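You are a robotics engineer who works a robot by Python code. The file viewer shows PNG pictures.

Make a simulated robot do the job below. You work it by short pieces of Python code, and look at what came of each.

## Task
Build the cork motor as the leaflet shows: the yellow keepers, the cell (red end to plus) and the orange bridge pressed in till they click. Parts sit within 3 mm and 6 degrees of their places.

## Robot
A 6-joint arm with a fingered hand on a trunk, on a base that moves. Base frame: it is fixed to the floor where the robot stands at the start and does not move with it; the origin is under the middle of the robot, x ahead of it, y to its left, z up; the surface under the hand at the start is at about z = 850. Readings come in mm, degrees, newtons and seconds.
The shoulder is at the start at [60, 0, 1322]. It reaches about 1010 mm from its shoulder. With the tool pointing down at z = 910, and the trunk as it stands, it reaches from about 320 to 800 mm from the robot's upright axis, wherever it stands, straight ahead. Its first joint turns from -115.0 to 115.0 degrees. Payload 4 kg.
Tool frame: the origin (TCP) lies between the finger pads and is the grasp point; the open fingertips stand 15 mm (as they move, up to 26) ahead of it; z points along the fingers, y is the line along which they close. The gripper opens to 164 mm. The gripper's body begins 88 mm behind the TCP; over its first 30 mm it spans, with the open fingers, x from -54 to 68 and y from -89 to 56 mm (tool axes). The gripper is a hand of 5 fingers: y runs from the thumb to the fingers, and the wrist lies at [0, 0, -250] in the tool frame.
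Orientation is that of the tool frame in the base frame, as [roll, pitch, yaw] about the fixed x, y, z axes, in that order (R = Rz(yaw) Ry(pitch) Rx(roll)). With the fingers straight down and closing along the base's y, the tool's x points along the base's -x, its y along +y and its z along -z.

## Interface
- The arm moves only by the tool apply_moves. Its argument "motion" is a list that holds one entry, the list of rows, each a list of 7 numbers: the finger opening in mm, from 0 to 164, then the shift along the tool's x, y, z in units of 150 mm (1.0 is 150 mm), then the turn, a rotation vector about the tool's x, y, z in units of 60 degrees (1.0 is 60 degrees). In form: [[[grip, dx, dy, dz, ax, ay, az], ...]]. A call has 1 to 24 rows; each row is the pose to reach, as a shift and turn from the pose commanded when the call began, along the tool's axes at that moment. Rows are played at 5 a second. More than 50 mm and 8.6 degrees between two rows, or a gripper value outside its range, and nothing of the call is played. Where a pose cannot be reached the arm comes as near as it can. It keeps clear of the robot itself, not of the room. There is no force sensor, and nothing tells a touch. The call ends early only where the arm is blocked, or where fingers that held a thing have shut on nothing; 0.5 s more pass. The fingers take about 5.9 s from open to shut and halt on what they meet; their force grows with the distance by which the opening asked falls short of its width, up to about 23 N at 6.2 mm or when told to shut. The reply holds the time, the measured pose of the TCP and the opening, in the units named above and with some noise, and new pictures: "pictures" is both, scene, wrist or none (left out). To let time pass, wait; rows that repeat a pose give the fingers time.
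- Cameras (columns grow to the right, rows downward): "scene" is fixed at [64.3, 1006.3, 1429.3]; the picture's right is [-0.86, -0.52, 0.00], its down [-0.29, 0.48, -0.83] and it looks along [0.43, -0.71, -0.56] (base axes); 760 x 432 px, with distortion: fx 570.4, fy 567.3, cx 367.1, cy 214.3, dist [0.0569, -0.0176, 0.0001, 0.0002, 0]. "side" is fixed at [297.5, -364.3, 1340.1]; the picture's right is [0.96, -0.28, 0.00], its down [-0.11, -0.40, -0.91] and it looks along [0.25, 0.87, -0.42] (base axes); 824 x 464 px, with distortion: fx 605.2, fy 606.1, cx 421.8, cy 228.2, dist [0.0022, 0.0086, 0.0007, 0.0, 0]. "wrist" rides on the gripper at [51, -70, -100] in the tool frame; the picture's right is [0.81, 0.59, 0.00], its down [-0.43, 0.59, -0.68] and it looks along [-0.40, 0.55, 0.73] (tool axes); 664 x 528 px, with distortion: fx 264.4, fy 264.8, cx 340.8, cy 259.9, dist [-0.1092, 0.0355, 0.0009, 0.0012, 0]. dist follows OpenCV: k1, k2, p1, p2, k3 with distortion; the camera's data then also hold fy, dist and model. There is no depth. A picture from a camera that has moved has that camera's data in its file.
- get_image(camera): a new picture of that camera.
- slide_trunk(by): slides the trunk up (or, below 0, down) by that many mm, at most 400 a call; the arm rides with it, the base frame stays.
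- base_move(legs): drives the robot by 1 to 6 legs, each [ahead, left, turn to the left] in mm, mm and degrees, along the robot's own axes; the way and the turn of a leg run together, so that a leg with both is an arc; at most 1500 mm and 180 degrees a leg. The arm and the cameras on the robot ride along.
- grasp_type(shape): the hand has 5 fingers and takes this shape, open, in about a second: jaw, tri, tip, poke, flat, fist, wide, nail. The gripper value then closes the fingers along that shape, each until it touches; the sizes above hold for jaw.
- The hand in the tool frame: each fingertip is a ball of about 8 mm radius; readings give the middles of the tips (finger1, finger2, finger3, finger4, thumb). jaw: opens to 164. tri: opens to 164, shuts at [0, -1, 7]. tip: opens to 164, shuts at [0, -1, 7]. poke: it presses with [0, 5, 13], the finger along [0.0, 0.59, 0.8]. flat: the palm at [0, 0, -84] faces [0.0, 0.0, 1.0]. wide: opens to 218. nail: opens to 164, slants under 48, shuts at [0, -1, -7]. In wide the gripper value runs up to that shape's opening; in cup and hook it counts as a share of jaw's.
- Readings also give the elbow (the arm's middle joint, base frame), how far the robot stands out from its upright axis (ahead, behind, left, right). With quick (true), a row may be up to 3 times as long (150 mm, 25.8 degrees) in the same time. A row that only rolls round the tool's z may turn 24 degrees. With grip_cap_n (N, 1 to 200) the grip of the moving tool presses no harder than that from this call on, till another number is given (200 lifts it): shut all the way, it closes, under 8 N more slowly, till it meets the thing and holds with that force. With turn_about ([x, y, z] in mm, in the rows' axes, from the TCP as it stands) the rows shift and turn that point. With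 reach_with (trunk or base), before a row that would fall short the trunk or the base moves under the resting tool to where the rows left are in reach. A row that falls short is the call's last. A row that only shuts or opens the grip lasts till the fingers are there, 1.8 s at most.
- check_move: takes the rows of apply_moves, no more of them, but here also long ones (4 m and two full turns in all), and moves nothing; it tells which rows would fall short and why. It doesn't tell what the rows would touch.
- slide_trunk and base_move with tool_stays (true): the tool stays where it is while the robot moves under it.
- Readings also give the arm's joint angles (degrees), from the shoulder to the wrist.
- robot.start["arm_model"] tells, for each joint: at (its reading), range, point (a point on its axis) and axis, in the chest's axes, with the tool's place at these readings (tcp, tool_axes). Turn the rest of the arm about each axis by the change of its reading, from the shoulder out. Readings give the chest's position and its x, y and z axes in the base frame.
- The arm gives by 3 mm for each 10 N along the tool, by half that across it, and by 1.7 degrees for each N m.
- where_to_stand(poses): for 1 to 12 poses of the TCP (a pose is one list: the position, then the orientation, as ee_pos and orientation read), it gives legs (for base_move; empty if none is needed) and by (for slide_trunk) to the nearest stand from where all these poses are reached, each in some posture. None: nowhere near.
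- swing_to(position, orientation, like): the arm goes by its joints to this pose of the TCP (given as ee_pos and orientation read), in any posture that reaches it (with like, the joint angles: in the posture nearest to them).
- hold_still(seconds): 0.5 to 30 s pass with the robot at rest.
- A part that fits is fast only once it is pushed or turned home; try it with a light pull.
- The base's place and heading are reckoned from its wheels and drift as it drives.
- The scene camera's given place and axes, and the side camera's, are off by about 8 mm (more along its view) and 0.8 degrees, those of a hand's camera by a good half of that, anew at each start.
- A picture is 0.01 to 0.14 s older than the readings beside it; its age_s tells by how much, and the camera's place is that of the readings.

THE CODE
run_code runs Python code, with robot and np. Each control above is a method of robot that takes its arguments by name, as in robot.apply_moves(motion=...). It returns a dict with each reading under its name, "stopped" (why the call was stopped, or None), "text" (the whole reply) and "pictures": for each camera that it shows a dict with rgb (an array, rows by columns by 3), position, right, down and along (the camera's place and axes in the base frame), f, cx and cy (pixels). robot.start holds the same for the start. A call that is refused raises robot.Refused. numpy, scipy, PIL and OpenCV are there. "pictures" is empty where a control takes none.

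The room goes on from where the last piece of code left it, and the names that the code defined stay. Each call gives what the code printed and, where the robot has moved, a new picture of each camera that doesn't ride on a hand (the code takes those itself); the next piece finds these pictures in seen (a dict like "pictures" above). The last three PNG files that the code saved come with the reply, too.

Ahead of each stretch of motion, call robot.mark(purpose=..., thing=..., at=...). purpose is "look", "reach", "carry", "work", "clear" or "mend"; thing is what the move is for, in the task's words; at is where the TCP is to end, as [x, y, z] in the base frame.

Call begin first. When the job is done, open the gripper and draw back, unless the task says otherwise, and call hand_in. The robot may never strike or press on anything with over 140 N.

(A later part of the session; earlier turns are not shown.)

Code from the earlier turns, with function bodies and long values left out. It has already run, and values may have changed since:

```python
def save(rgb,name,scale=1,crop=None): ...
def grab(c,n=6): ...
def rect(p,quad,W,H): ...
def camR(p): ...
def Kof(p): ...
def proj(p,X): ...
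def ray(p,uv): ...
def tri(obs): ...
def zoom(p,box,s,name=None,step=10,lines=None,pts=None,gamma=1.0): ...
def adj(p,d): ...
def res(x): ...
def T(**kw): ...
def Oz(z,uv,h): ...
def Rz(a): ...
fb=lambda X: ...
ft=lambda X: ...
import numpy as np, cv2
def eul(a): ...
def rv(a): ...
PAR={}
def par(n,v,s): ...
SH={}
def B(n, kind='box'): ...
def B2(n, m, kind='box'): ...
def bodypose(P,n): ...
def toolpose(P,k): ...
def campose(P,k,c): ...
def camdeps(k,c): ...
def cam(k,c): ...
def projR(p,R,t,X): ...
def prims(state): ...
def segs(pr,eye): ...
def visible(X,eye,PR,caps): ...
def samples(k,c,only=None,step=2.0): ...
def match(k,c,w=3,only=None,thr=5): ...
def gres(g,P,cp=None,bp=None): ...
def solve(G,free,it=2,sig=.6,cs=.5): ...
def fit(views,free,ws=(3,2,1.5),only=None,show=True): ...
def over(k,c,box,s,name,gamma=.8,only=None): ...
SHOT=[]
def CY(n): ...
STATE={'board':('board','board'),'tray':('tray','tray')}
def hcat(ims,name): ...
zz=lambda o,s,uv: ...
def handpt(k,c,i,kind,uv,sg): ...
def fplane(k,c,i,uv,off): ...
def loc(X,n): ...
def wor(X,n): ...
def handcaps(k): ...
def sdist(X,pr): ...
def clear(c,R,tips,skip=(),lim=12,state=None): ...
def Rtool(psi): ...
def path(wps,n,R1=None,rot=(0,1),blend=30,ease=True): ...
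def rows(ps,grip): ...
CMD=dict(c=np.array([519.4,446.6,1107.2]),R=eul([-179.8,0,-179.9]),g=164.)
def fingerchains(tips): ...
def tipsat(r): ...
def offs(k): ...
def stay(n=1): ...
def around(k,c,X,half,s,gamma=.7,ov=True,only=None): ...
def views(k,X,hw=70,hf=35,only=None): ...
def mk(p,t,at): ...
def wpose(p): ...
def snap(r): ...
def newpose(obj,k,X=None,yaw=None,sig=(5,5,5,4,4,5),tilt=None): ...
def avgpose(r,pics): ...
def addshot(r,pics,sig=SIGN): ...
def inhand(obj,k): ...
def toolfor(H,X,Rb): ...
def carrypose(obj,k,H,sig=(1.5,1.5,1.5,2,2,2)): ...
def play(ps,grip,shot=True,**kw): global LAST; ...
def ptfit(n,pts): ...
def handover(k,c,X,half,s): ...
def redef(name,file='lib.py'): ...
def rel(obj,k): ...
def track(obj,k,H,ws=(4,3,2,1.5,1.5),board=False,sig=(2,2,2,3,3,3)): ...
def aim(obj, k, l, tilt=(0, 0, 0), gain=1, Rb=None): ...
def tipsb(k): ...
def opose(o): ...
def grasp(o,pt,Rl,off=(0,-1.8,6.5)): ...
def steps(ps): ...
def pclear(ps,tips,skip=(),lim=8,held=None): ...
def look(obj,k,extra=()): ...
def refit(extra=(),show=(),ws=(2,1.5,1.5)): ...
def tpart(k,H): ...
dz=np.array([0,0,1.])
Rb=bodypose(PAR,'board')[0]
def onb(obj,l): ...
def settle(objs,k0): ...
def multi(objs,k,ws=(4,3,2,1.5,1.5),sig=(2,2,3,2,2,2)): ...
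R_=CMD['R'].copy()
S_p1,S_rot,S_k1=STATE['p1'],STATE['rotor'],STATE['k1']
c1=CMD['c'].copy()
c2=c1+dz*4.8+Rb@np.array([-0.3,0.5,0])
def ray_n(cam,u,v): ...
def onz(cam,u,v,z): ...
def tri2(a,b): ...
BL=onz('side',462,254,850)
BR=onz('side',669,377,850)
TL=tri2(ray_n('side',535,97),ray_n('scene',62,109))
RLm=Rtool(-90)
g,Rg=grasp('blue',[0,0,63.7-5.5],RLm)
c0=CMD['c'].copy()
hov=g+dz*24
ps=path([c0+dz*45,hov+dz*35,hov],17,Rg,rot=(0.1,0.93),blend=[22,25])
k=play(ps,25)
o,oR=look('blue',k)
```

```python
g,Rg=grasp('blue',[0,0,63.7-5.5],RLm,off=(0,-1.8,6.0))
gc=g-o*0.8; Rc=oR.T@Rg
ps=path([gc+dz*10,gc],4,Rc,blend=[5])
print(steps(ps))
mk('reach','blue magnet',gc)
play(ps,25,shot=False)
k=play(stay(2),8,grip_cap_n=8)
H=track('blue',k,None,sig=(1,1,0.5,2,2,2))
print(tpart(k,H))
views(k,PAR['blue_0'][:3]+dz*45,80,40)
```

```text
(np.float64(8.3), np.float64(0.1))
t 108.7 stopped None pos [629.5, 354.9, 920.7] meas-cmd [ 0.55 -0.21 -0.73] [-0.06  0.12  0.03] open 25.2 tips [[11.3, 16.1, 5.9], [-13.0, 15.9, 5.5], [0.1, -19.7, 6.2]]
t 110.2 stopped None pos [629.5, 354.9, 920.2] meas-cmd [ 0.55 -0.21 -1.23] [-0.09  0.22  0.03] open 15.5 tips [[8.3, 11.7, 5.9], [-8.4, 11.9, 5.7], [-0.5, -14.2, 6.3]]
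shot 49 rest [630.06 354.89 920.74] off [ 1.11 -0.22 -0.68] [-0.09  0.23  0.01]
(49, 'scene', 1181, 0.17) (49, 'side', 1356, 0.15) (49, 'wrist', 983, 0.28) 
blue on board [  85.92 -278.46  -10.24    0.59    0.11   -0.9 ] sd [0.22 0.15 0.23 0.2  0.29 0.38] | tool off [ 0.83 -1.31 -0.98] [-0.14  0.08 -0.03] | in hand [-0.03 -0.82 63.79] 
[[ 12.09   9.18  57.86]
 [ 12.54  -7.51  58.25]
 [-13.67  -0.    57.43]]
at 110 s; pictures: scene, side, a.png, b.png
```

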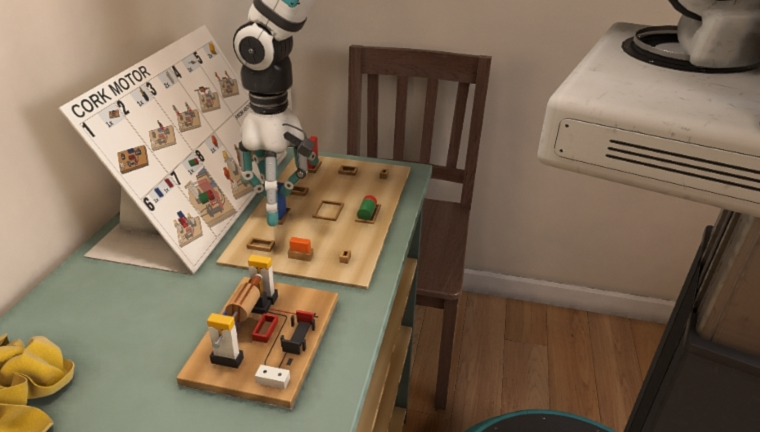

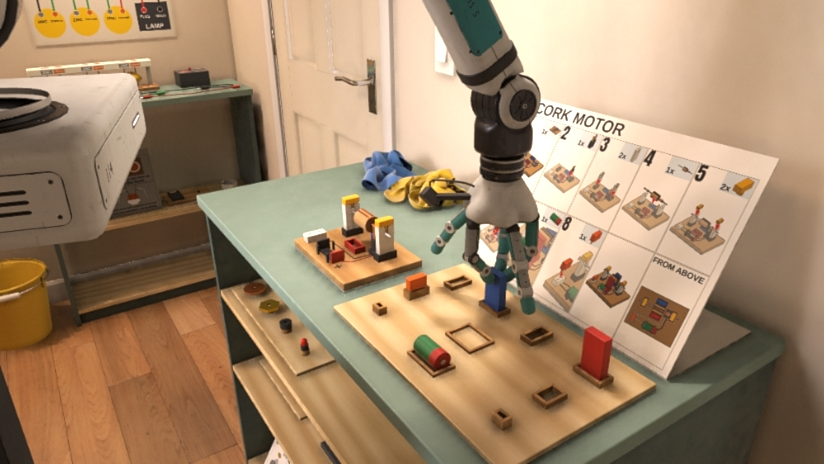

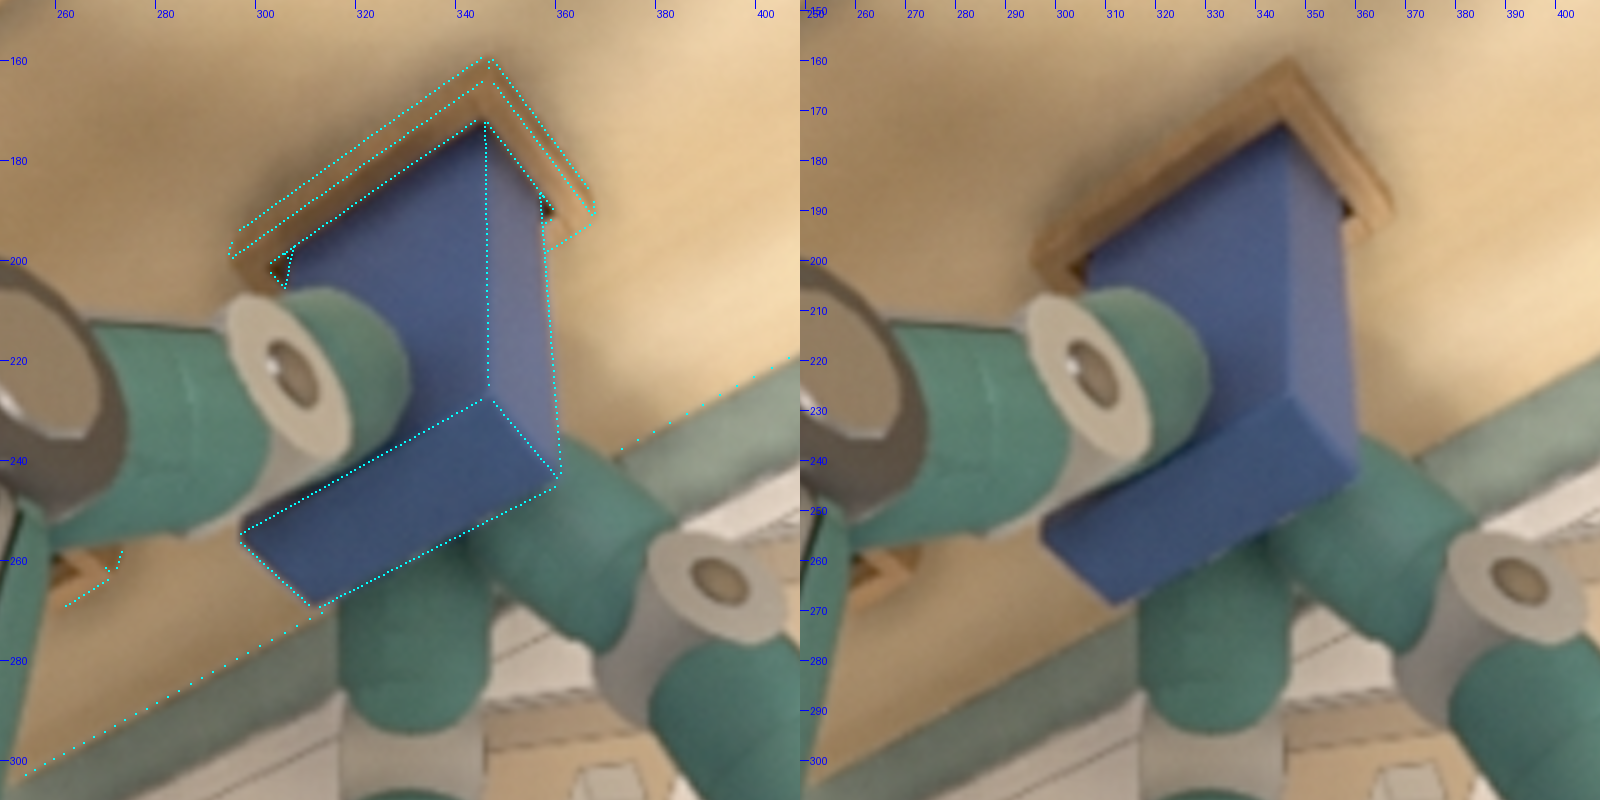

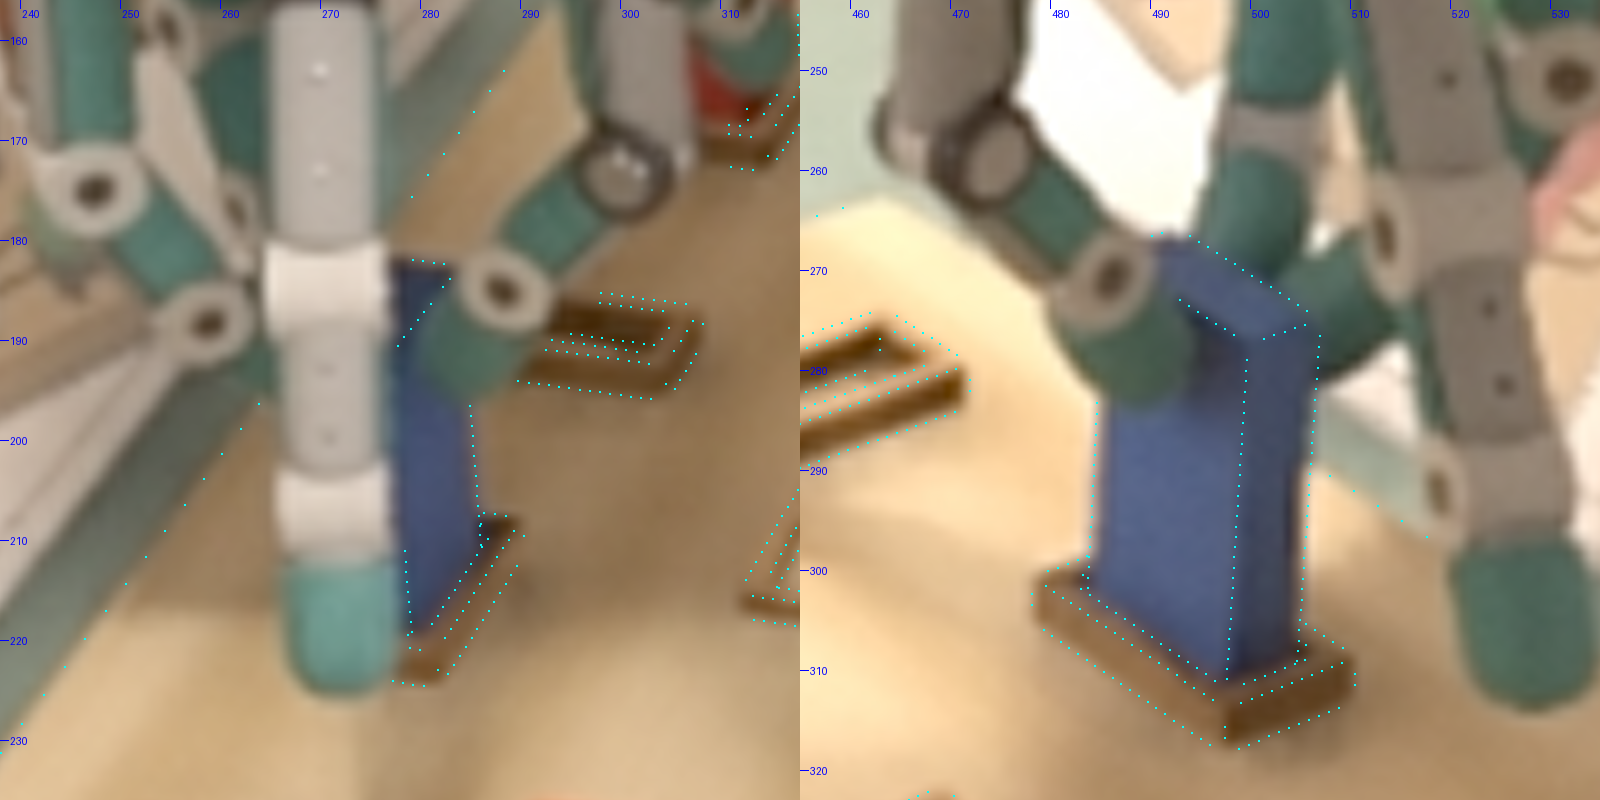

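```python
print(PAR['sblue'],PAR['sred'])
sb=PAR['sblue'][:2]
off0=np.array([0.3,-1.2,-0.7])
Rm=Rb@rv([0,3,0])
cH,RH=toolfor(H,wor([sb[0]+0.3,sb[1],17.5],'board'),Rm); cH=cH-off0
c0=CMD['c'].copy()
w1=c0+dz*52; w2=cH+Rb@np.array([7,0,26])
ps=path([w1,w2,cH],18,RH,rot=(0.2,0.9),blend=[28,20])
print(steps(ps)); print(pclear(ps,tipsat(15),skip=('blue',),lim=12,held=('blue',H)))
print(np.array([loc(p[0]+p[1]@H[1],'board') for p in ps]))
```

```text
[52.5  -0.28] [-1.67 -0.18]
(np.float64(28.3), np.float64(0.3))
[(('blue', 'board', 5), (5.8, 17)), (('blue', 'rotor', 0), (6.9, 17)), ((4, 'rotor', 0), (8.6, 17))]
[[  85.63 -276.85   -6.22]
 [  85.64 -276.85    2.42]
 [  85.64 -276.79   15.96]
 [  85.27 -272.2    32.82]
 [  83.67 -254.2    42.56]
 [  81.45 -230.31   42.97]
 [  79.04 -204.31   43.1 ]
 [  76.51 -176.92   43.24]
 [  73.93 -148.82   43.38]
 [  71.35 -120.73   43.53]
 [  68.82  -93.34   43.67]
 [  66.41  -67.35   43.81]
 [  64.17  -43.45   43.94]
 [  62.15  -22.34   44.06]
 [  59.54   -5.53   40.56]
 [  55.93    0.59   29.45]
 [  53.65    0.95   21.13]
 [  52.86    0.95   18.2 ]]
at 110 s; pictures: none, as the robot has not moved
```

```python
mk('carry','blue magnet',cH-dz*11)
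k=play(ps,8)
H=track('blue',k,H)
print(tpart(k,H)); print(tipsb(k))
views(k,wor([52.5,0,30],'board'),80,40)
```

```text
t 114.1 stopped None pos [520.9, 612.5, 948.1] meas-cmd [ 0.21 -0.99 -0.64] [-0.1   0.08 -0.06] open 15.4 tips [[9.4, 12.3, 5.8], [-8.0, 11.8, 4.1], [-0.5, -14.2, 6.3]]
shot 50 rest [520.47 613.25 948.56] off [-0.22 -0.24 -0.18] [-0.12  0.18 -0.04]
(50, 'scene', 1192, 0.18) (50, 'side', 1338, 0.13) (50, 'wrist', 1418, 0.25) 
blue on board [53.94  0.   18.08 -0.21  1.14  0.72] sd [0.38 0.16 0.33 0.22 0.35 0.42] | tool off [ 0.54 -1.05 -0.65] [-0.15  0.38  0.01] | in hand [ 0.2   0.47 63.22] [-2.3  -0.22 -0.71]
[[ 13.81   9.7   56.89]
 [ 13.41  -7.69  58.75]
 [-12.67  -0.26  57.4 ]]
[[ 26.16  88.17  76.62]
 [ 68.75  10.08  74.65]
 [ 68.61  -7.3   76.58]
 [ 27.4  -95.38  81.83]
 [ 42.42  -0.21  75.72]]
at 114 s; pictures: scene, side, a.png, b.png
```

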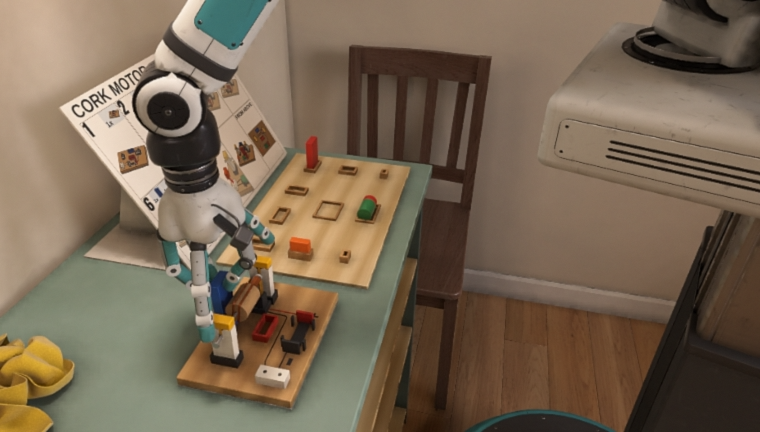

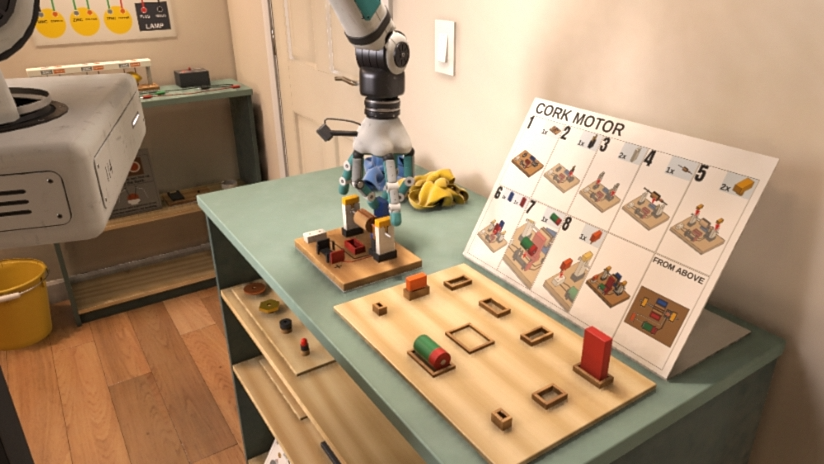

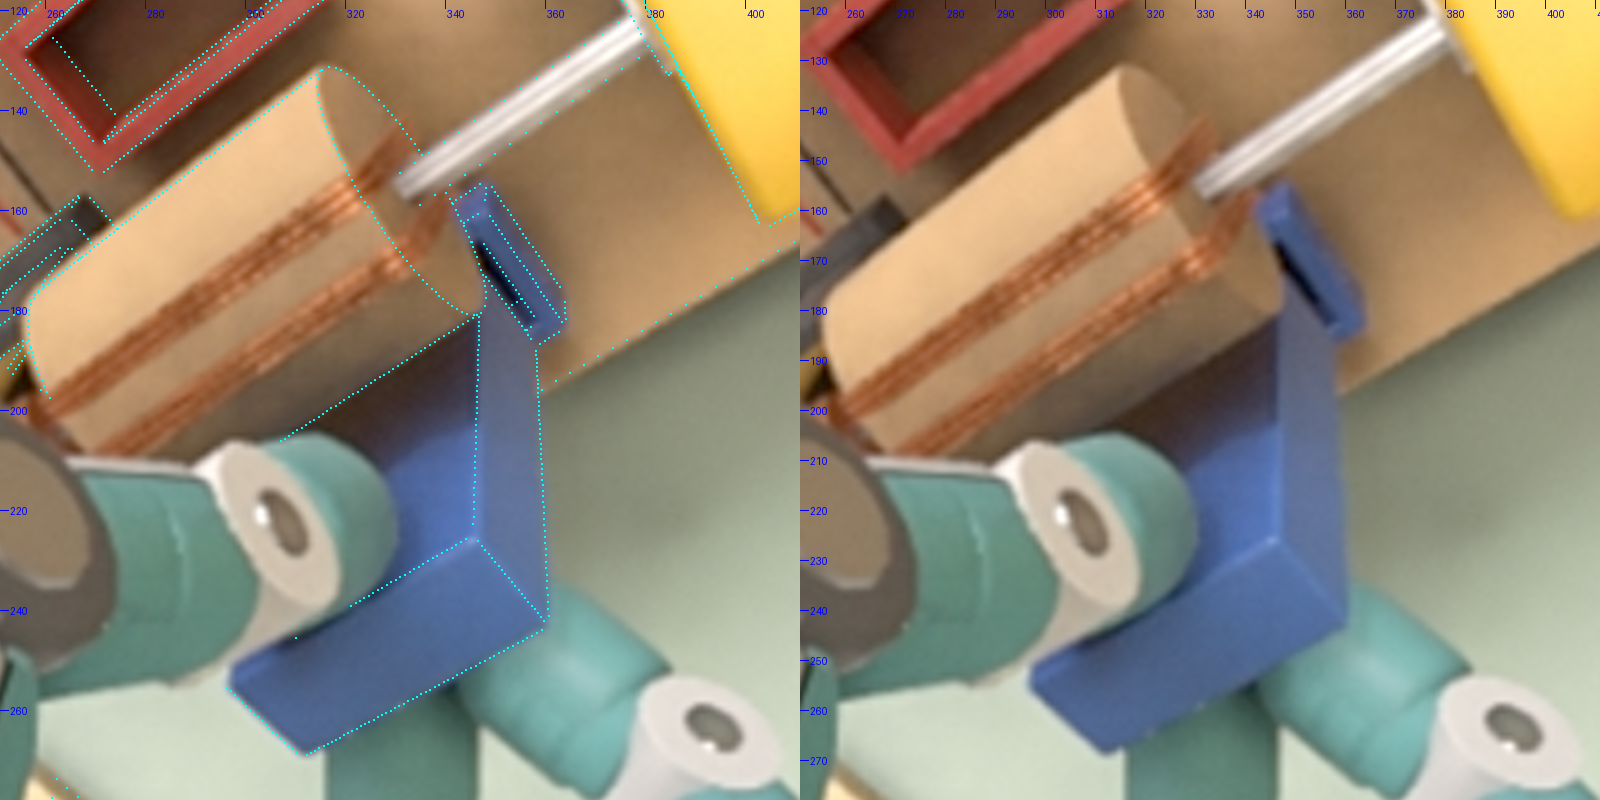

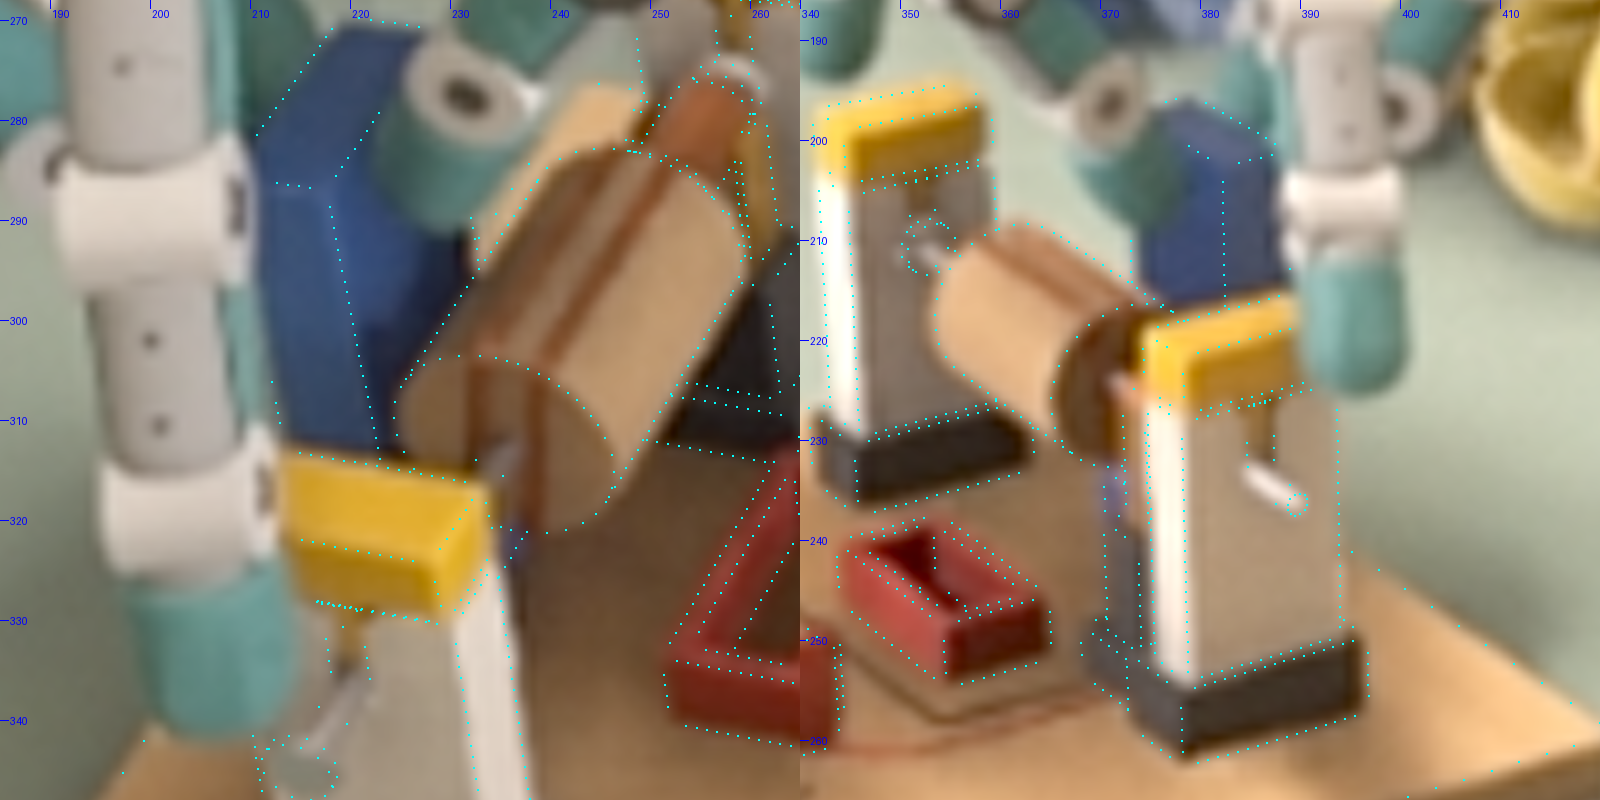

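```python
print(SHOT[k].keys())
for kk in range(20,k+1):
    s=SHOT[kk]
    t_=s.get('tips')
    if t_ is not None: print(kk,s['cmd'].get('g'),np.array(t_)[[0,3]].tolist())
```

```text
dict_keys(['R', 'c', 'pics', 'tips', 'state', 'r', 'cmd'])
20 7.0 [[103.8, -33.6, -3.2], [-103.7, -34.1, -2.7]]
21 7.0 [[88.8, -28.4, 5.1], [-88.9, -28.9, 4.5]]
22 7.0 [[88.8, -28.4, 5.1], [-88.9, -28.9, 4.5]]
23 25.0 [[109.9, -35.8, -9.1], [-111.1, -35.2, -9.1]]
24 44.0 [[113.2, -37.1, -10.7], [-111.8, -35.9, -11.0]]
25 41.0 [[113.2, -37.1, -10.7], [-111.8, -35.9, -11.0]]
26 26.0 [[103.9, -33.9, -3.1], [-103.2, -34.5, -4.3]]
27 26.0 [[88.5, -28.6, 4.7], [-89.1, -29.4, 4.6]]
28 26.0 [[88.5, -28.6, 4.7], [-89.1, -29.4, 4.6]]
29 26.0 [[88.5, -28.6, 4.7], [-89.1, -29.4, 4.6]]
30 43.0 [[106.9, -35.1, -6.3], [-106.7, -34.2, -5.2]]
31 25.0 [[111.1, -35.9, -9.2], [-113.2, -36.5, -11.5]]
32 23.0 [[111.1, -35.9, -9.2], [-113.2, -36.5, -11.5]]
33 8.0 [[111.1, -35.9, -9.2], [-111.8, -36.8, -9.7]]
34 8.0 [[90.3, -29.6, 5.0], [-89.5, -29.0, 4.7]]
35 8.0 [[90.3, -29.6, 5.0], [-89.5, -29.0, 4.7]]
36 8.0 [[90.3, -29.6, 5.0], [-90.7, -29.3, 5.0]]
37 8.0 [[90.3, -29.6, 5.0], [-90.7, -29.3, 5.0]]
38 8.0 [[90.3, -29.6, 5.0], [-90.7, -29.3, 5.0]]
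39 25.0 [[108.2, -34.1, -7.3], [-105.8, -34.3, -4.5]]
40 25.0 [[112.8, -36.5, -11.2], [-112.7, -36.9, -11.0]]
41 8.0 [[102.4, -33.3, -2.5], [-103.6, -32.8, -2.4]]
42 8.0 [[94.1, -29.7, 4.3], [-88.7, -29.9, 5.0]]
43 8.0 [[94.1, -29.7, 4.3], [-88.7, -29.9, 5.0]]
44 8.0 [[94.1, -29.7, 4.3], [-88.7, -29.9, 5.0]]
45 8.0 [[94.1, -29.7, 4.3], [-88.7, -29.9, 5.0]]
46 8.0 [[94.1, -29.7, 4.3], [-88.7, -29.9, 5.0]]
47 25.0 [[106.6, -34.8, -5.4], [-104.2, -34.8, -4.7]]
48 25.0 [[112.4, -37.1, -11.2], [-112.1, -37.6, -11.7]]
49 8.0 [[100.4, -32.9, -2.3], [-102.0, -32.3, -1.9]]
50 8.0 [[88.1, -29.2, 5.2], [-95.5, -30.9, 2.2]]
at 114 s; pictures: none, as the robot has not moved
```

```python
sb=PAR['sblue'][:2]
tl=(0,3.2,0)
ps=[aim('blue',k,[sb[0]+0.1,sb[1],z],tilt=tl) for z in (15.5,13.5,12,10.5,9.5)]
print(steps(ps),pclear(ps,np.array(SHOT[k]['tips']),skip=('blue',),lim=8))
mk('carry','blue magnet',ps[-1][0])
k=play(ps,8)
H=track('blue',k,H)
print(tpart(k,H)); print(tipsb(k))
views(k,wor([52.5,0,30],'board'),60,40)
```

```text
(np.float64(2.9), np.float64(2.2)) [((4, 'rotor', 0), (3.3, 4))]
t 115.3 stopped None pos [520.9, 611.8, 940.1] meas-cmd [-0.85 -1.44  0.09] [-0.11  0.12  0.15] open 15.4 tips [[9.4, 12.3, 5.8], [-8.0, 11.8, 4.1], [-0.5, -14.2, 6.3]]
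shot 51 rest [521.03 612.06 940.25] off [-0.72 -1.18  0.24] [-0.01  0.17  0.19]
(51, 'scene', 1176, 0.18) (51, 'side', 1328, 0.13) (51, 'wrist', 1387, 0.25) 
blue on board [52.16  0.46 10.58 -0.01  2.88  0.29] sd [0.5  0.19 0.36 0.25 0.42 0.41] | tool off [-0.21 -0.69  0.17] [0.01 0.34 0.21] | in hand [ 0.24  0.52 62.94] [-0.24 -0.14 -0.08]
[[ 14.     9.49  56.59]
 [ 13.58  -7.9   58.4 ]
 [-12.49  -0.43  57.18]]
[[ 27.16  88.5   70.25]
 [ 68.93  10.04  66.4 ]
 [ 68.69  -7.35  68.23]
 [ 26.88 -95.08  74.42]
 [ 42.55  -0.02  68.32]]
at 115 s; pictures: scene, side, a.png, b.png
```

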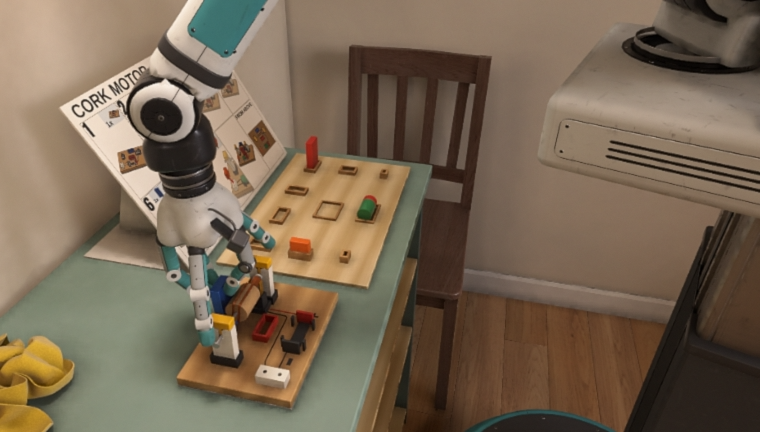

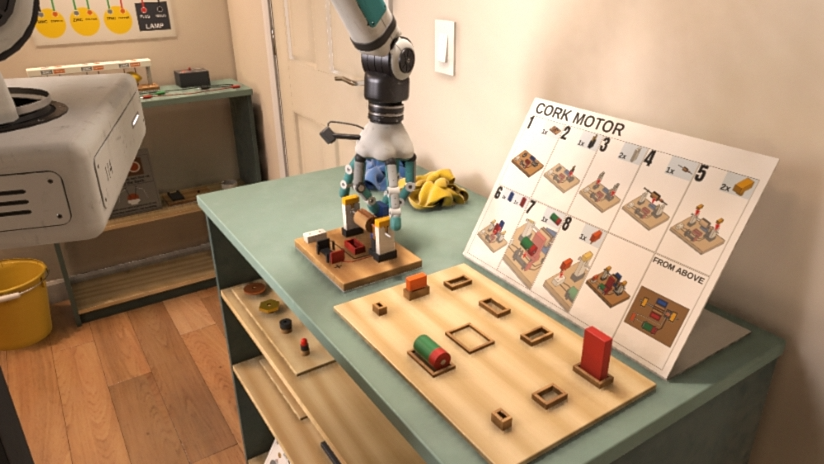

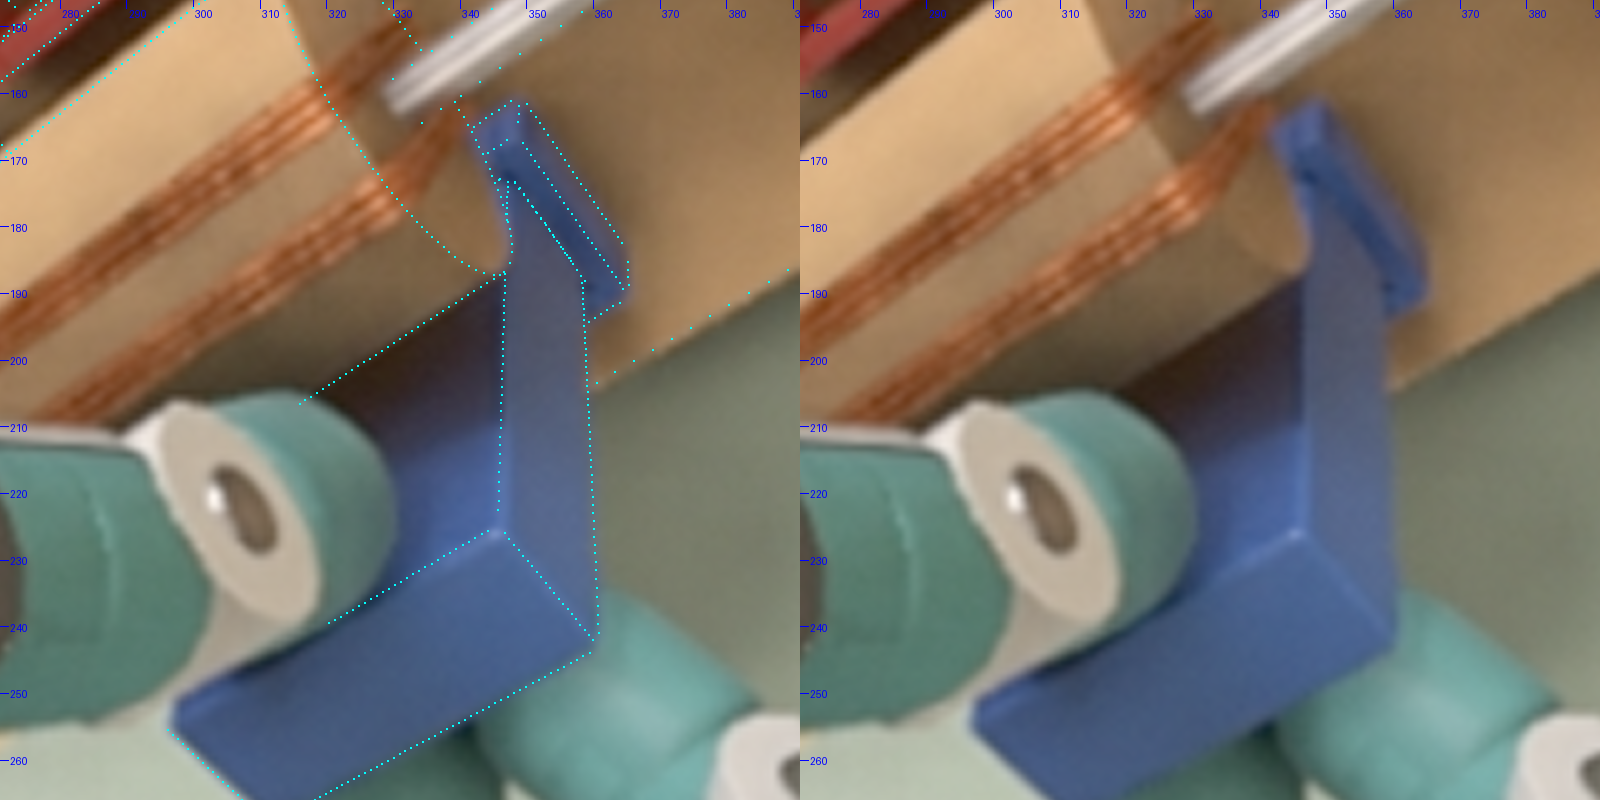

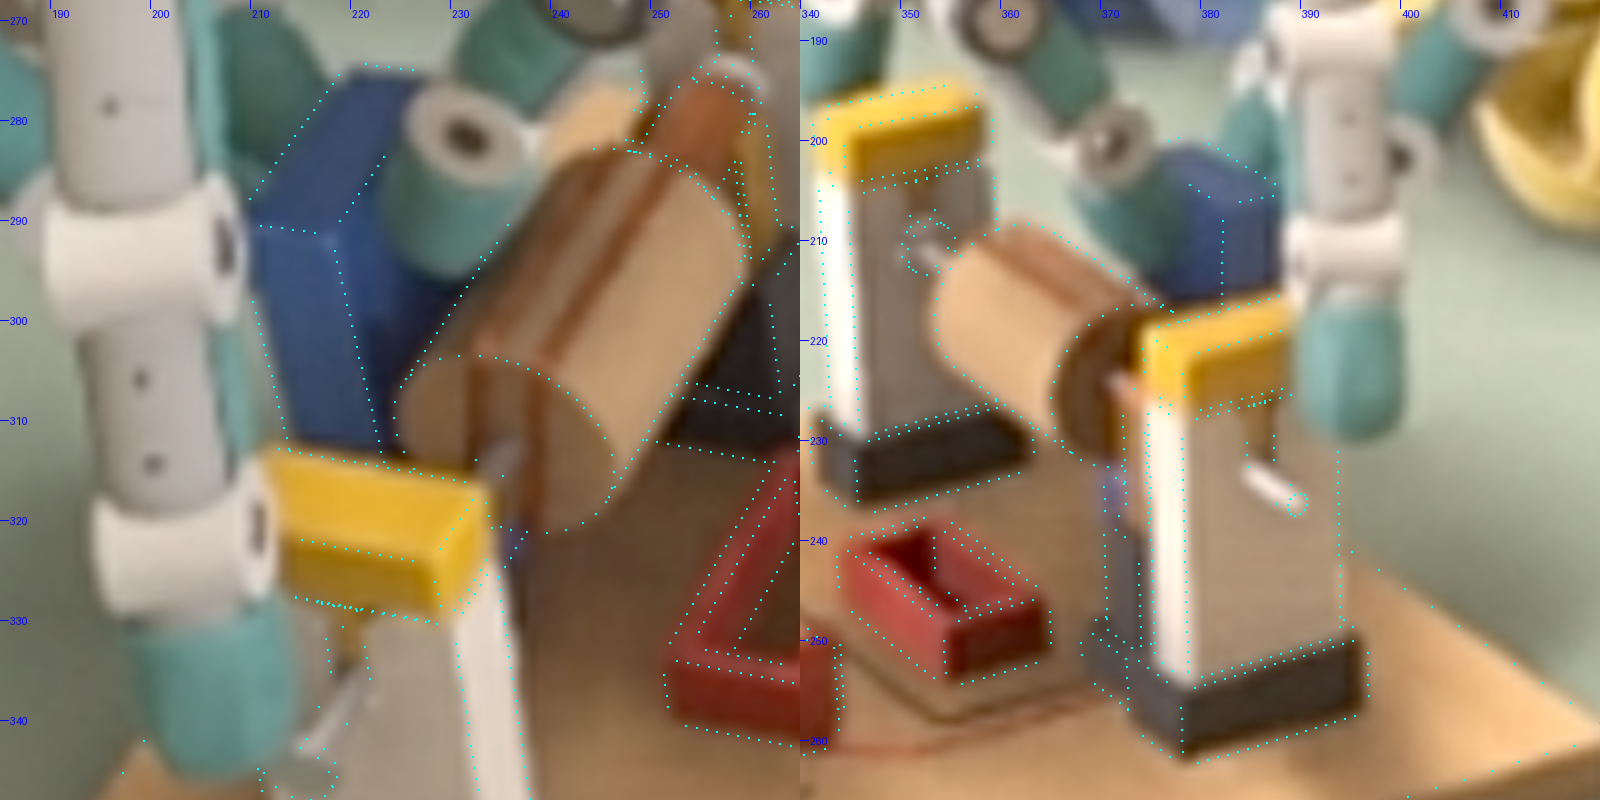

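```python
ps=[aim('blue',k,[sb[0],sb[1],z],tilt=(0,3.3,0)) for z in (9.8,8.3,6.8)]
print(steps(ps),pclear(ps,np.array(SHOT[k]['tips']),skip=('blue',),lim=8))
mk('carry','blue magnet',ps[-1][0])
k=play(ps,8)
H=track('blue',k,H)
print(tpart(k,H)); print(tipsb(k))
views(k,wor([52.5,0,30],'board'),60,40)
```

```text
(np.float64(1.5), np.float64(0.5)) [((4, 'rotor', 0), (1.1, 2)), ((0, 'rotor', 5), (7.2, 2))]
t 116.2 stopped None pos [522.4, 610.8, 935.1] meas-cmd [-0.35 -1.94 -1.09] [ 0.01 -0.29 -0.06] open 14.5 tips [[9.4, 12.3, 5.8], [-8.0, 12.0, 5.5], [-0.5, -14.2, 6.3]]
shot 52 rest [522.08 611.41 935.49] off [-0.68 -1.33 -0.69] [ 0.05 -0.2  -0.04]
(52, 'scene', 1150, 0.18) (52, 'side', 1318, 0.13) (52, 'wrist', 1357, 0.24) 
blue on board [52.3  -0.11  5.24  1.1   2.93 -0.78] sd [0.74 0.3  0.38 0.29 0.6  0.4 ] | tool off [-0.62 -1.83 -0.97] [ 0.06  0.   -0.02] | in hand [ 1.43  0.69 63.31] [-0.03  1.17  0.47]
[[ 13.79   9.58  56.78]
 [ 13.67  -7.81  57.54]
 [-12.61  -0.57  57.59]]
[[ 28.04  87.02  65.25]
 [ 69.1    8.18  61.4 ]
 [ 68.78  -9.21  61.84]
 [ 26.11 -96.55  69.59]
 [ 42.63  -1.63  63.37]]
at 116 s; pictures: scene, side, a.png, b.png
```

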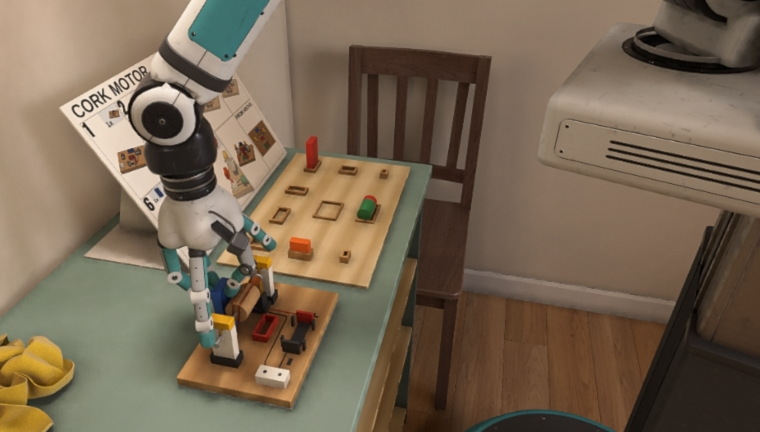

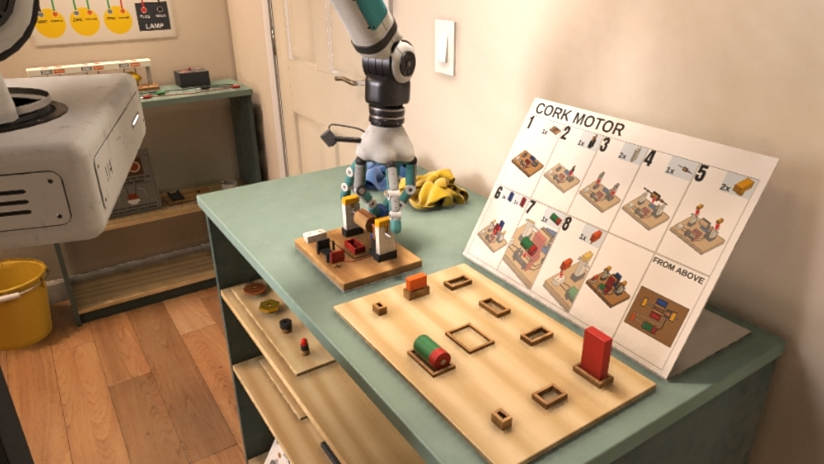

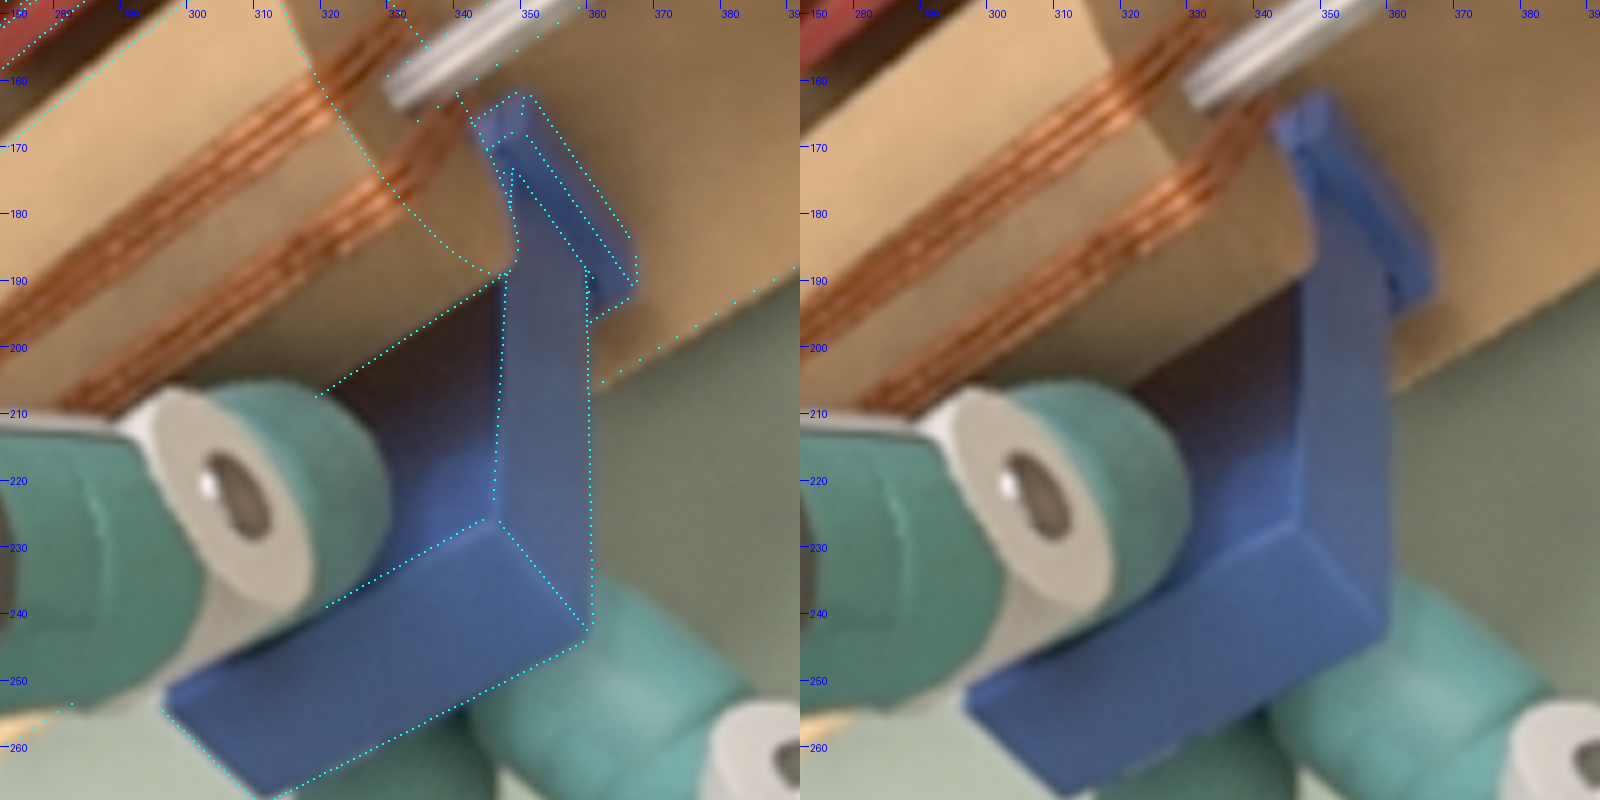

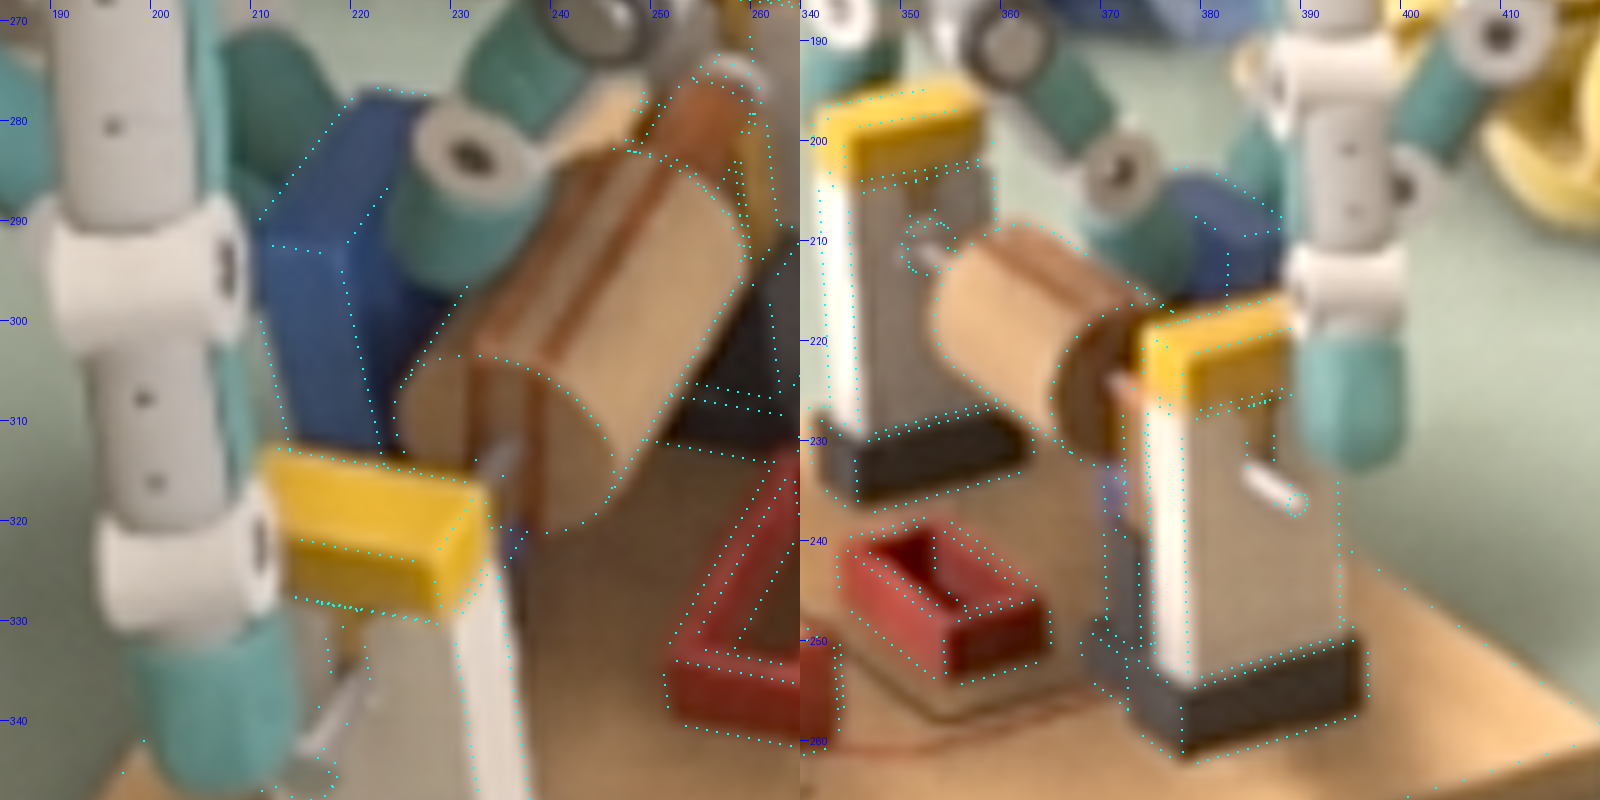

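```python
c0=CMD['c'].copy(); R_=CMD['R'].copy()
ps=[(c0+Rb@np.array(d),R_) for d in ([0.6,0.5,1.0],[1.4,0.9,2.0],[2.0,1.0,3.0],[2.0,1.0,3.6])]
mk('clear','blue magnet',ps[-1][0])
k=play(ps,[13,18,22,22])
newpose('blue',k,wor([sb[0],sb[1],0],'board'),tilt=(0,0.5),yaw=16.7)
multi(['blue','rotor'],k)
print(tipsb(k))
views(k,wor([52.5,0,30],'board'),60,40)
```

```text
t 117.5 stopped None pos [524.8, 613.6, 939.5] meas-cmd [ 0.42 -0.67 -0.29] [ 0.01 -0.29 -0.06] open 21.9 tips [[10.3, 13.9, 6.4], [-9.5, 14.1, 5.5], [-0.3, -18.2, 6.2]]
shot 53 rest [524.83 613.89 939.55] off [ 0.45 -0.38 -0.24] [ 0.03 -0.2  -0.03]
blue [52.63 -0.93  0.96 -0.95  2.58 -0.59]
rotor [25.38  0.86 48.21 -0.06  0.24 -0.08]
tool off [-0.12 -1.05 -0.82]
[[ 30.72  88.61  68.96]
 [ 73.35  10.67  64.42]
 [ 73.58  -9.12  65.43]
 [ 28.84 -94.96  73.32]
 [ 41.37   0.17  67.57]]
at 117 s; pictures: scene, side, a.png, b.png
```

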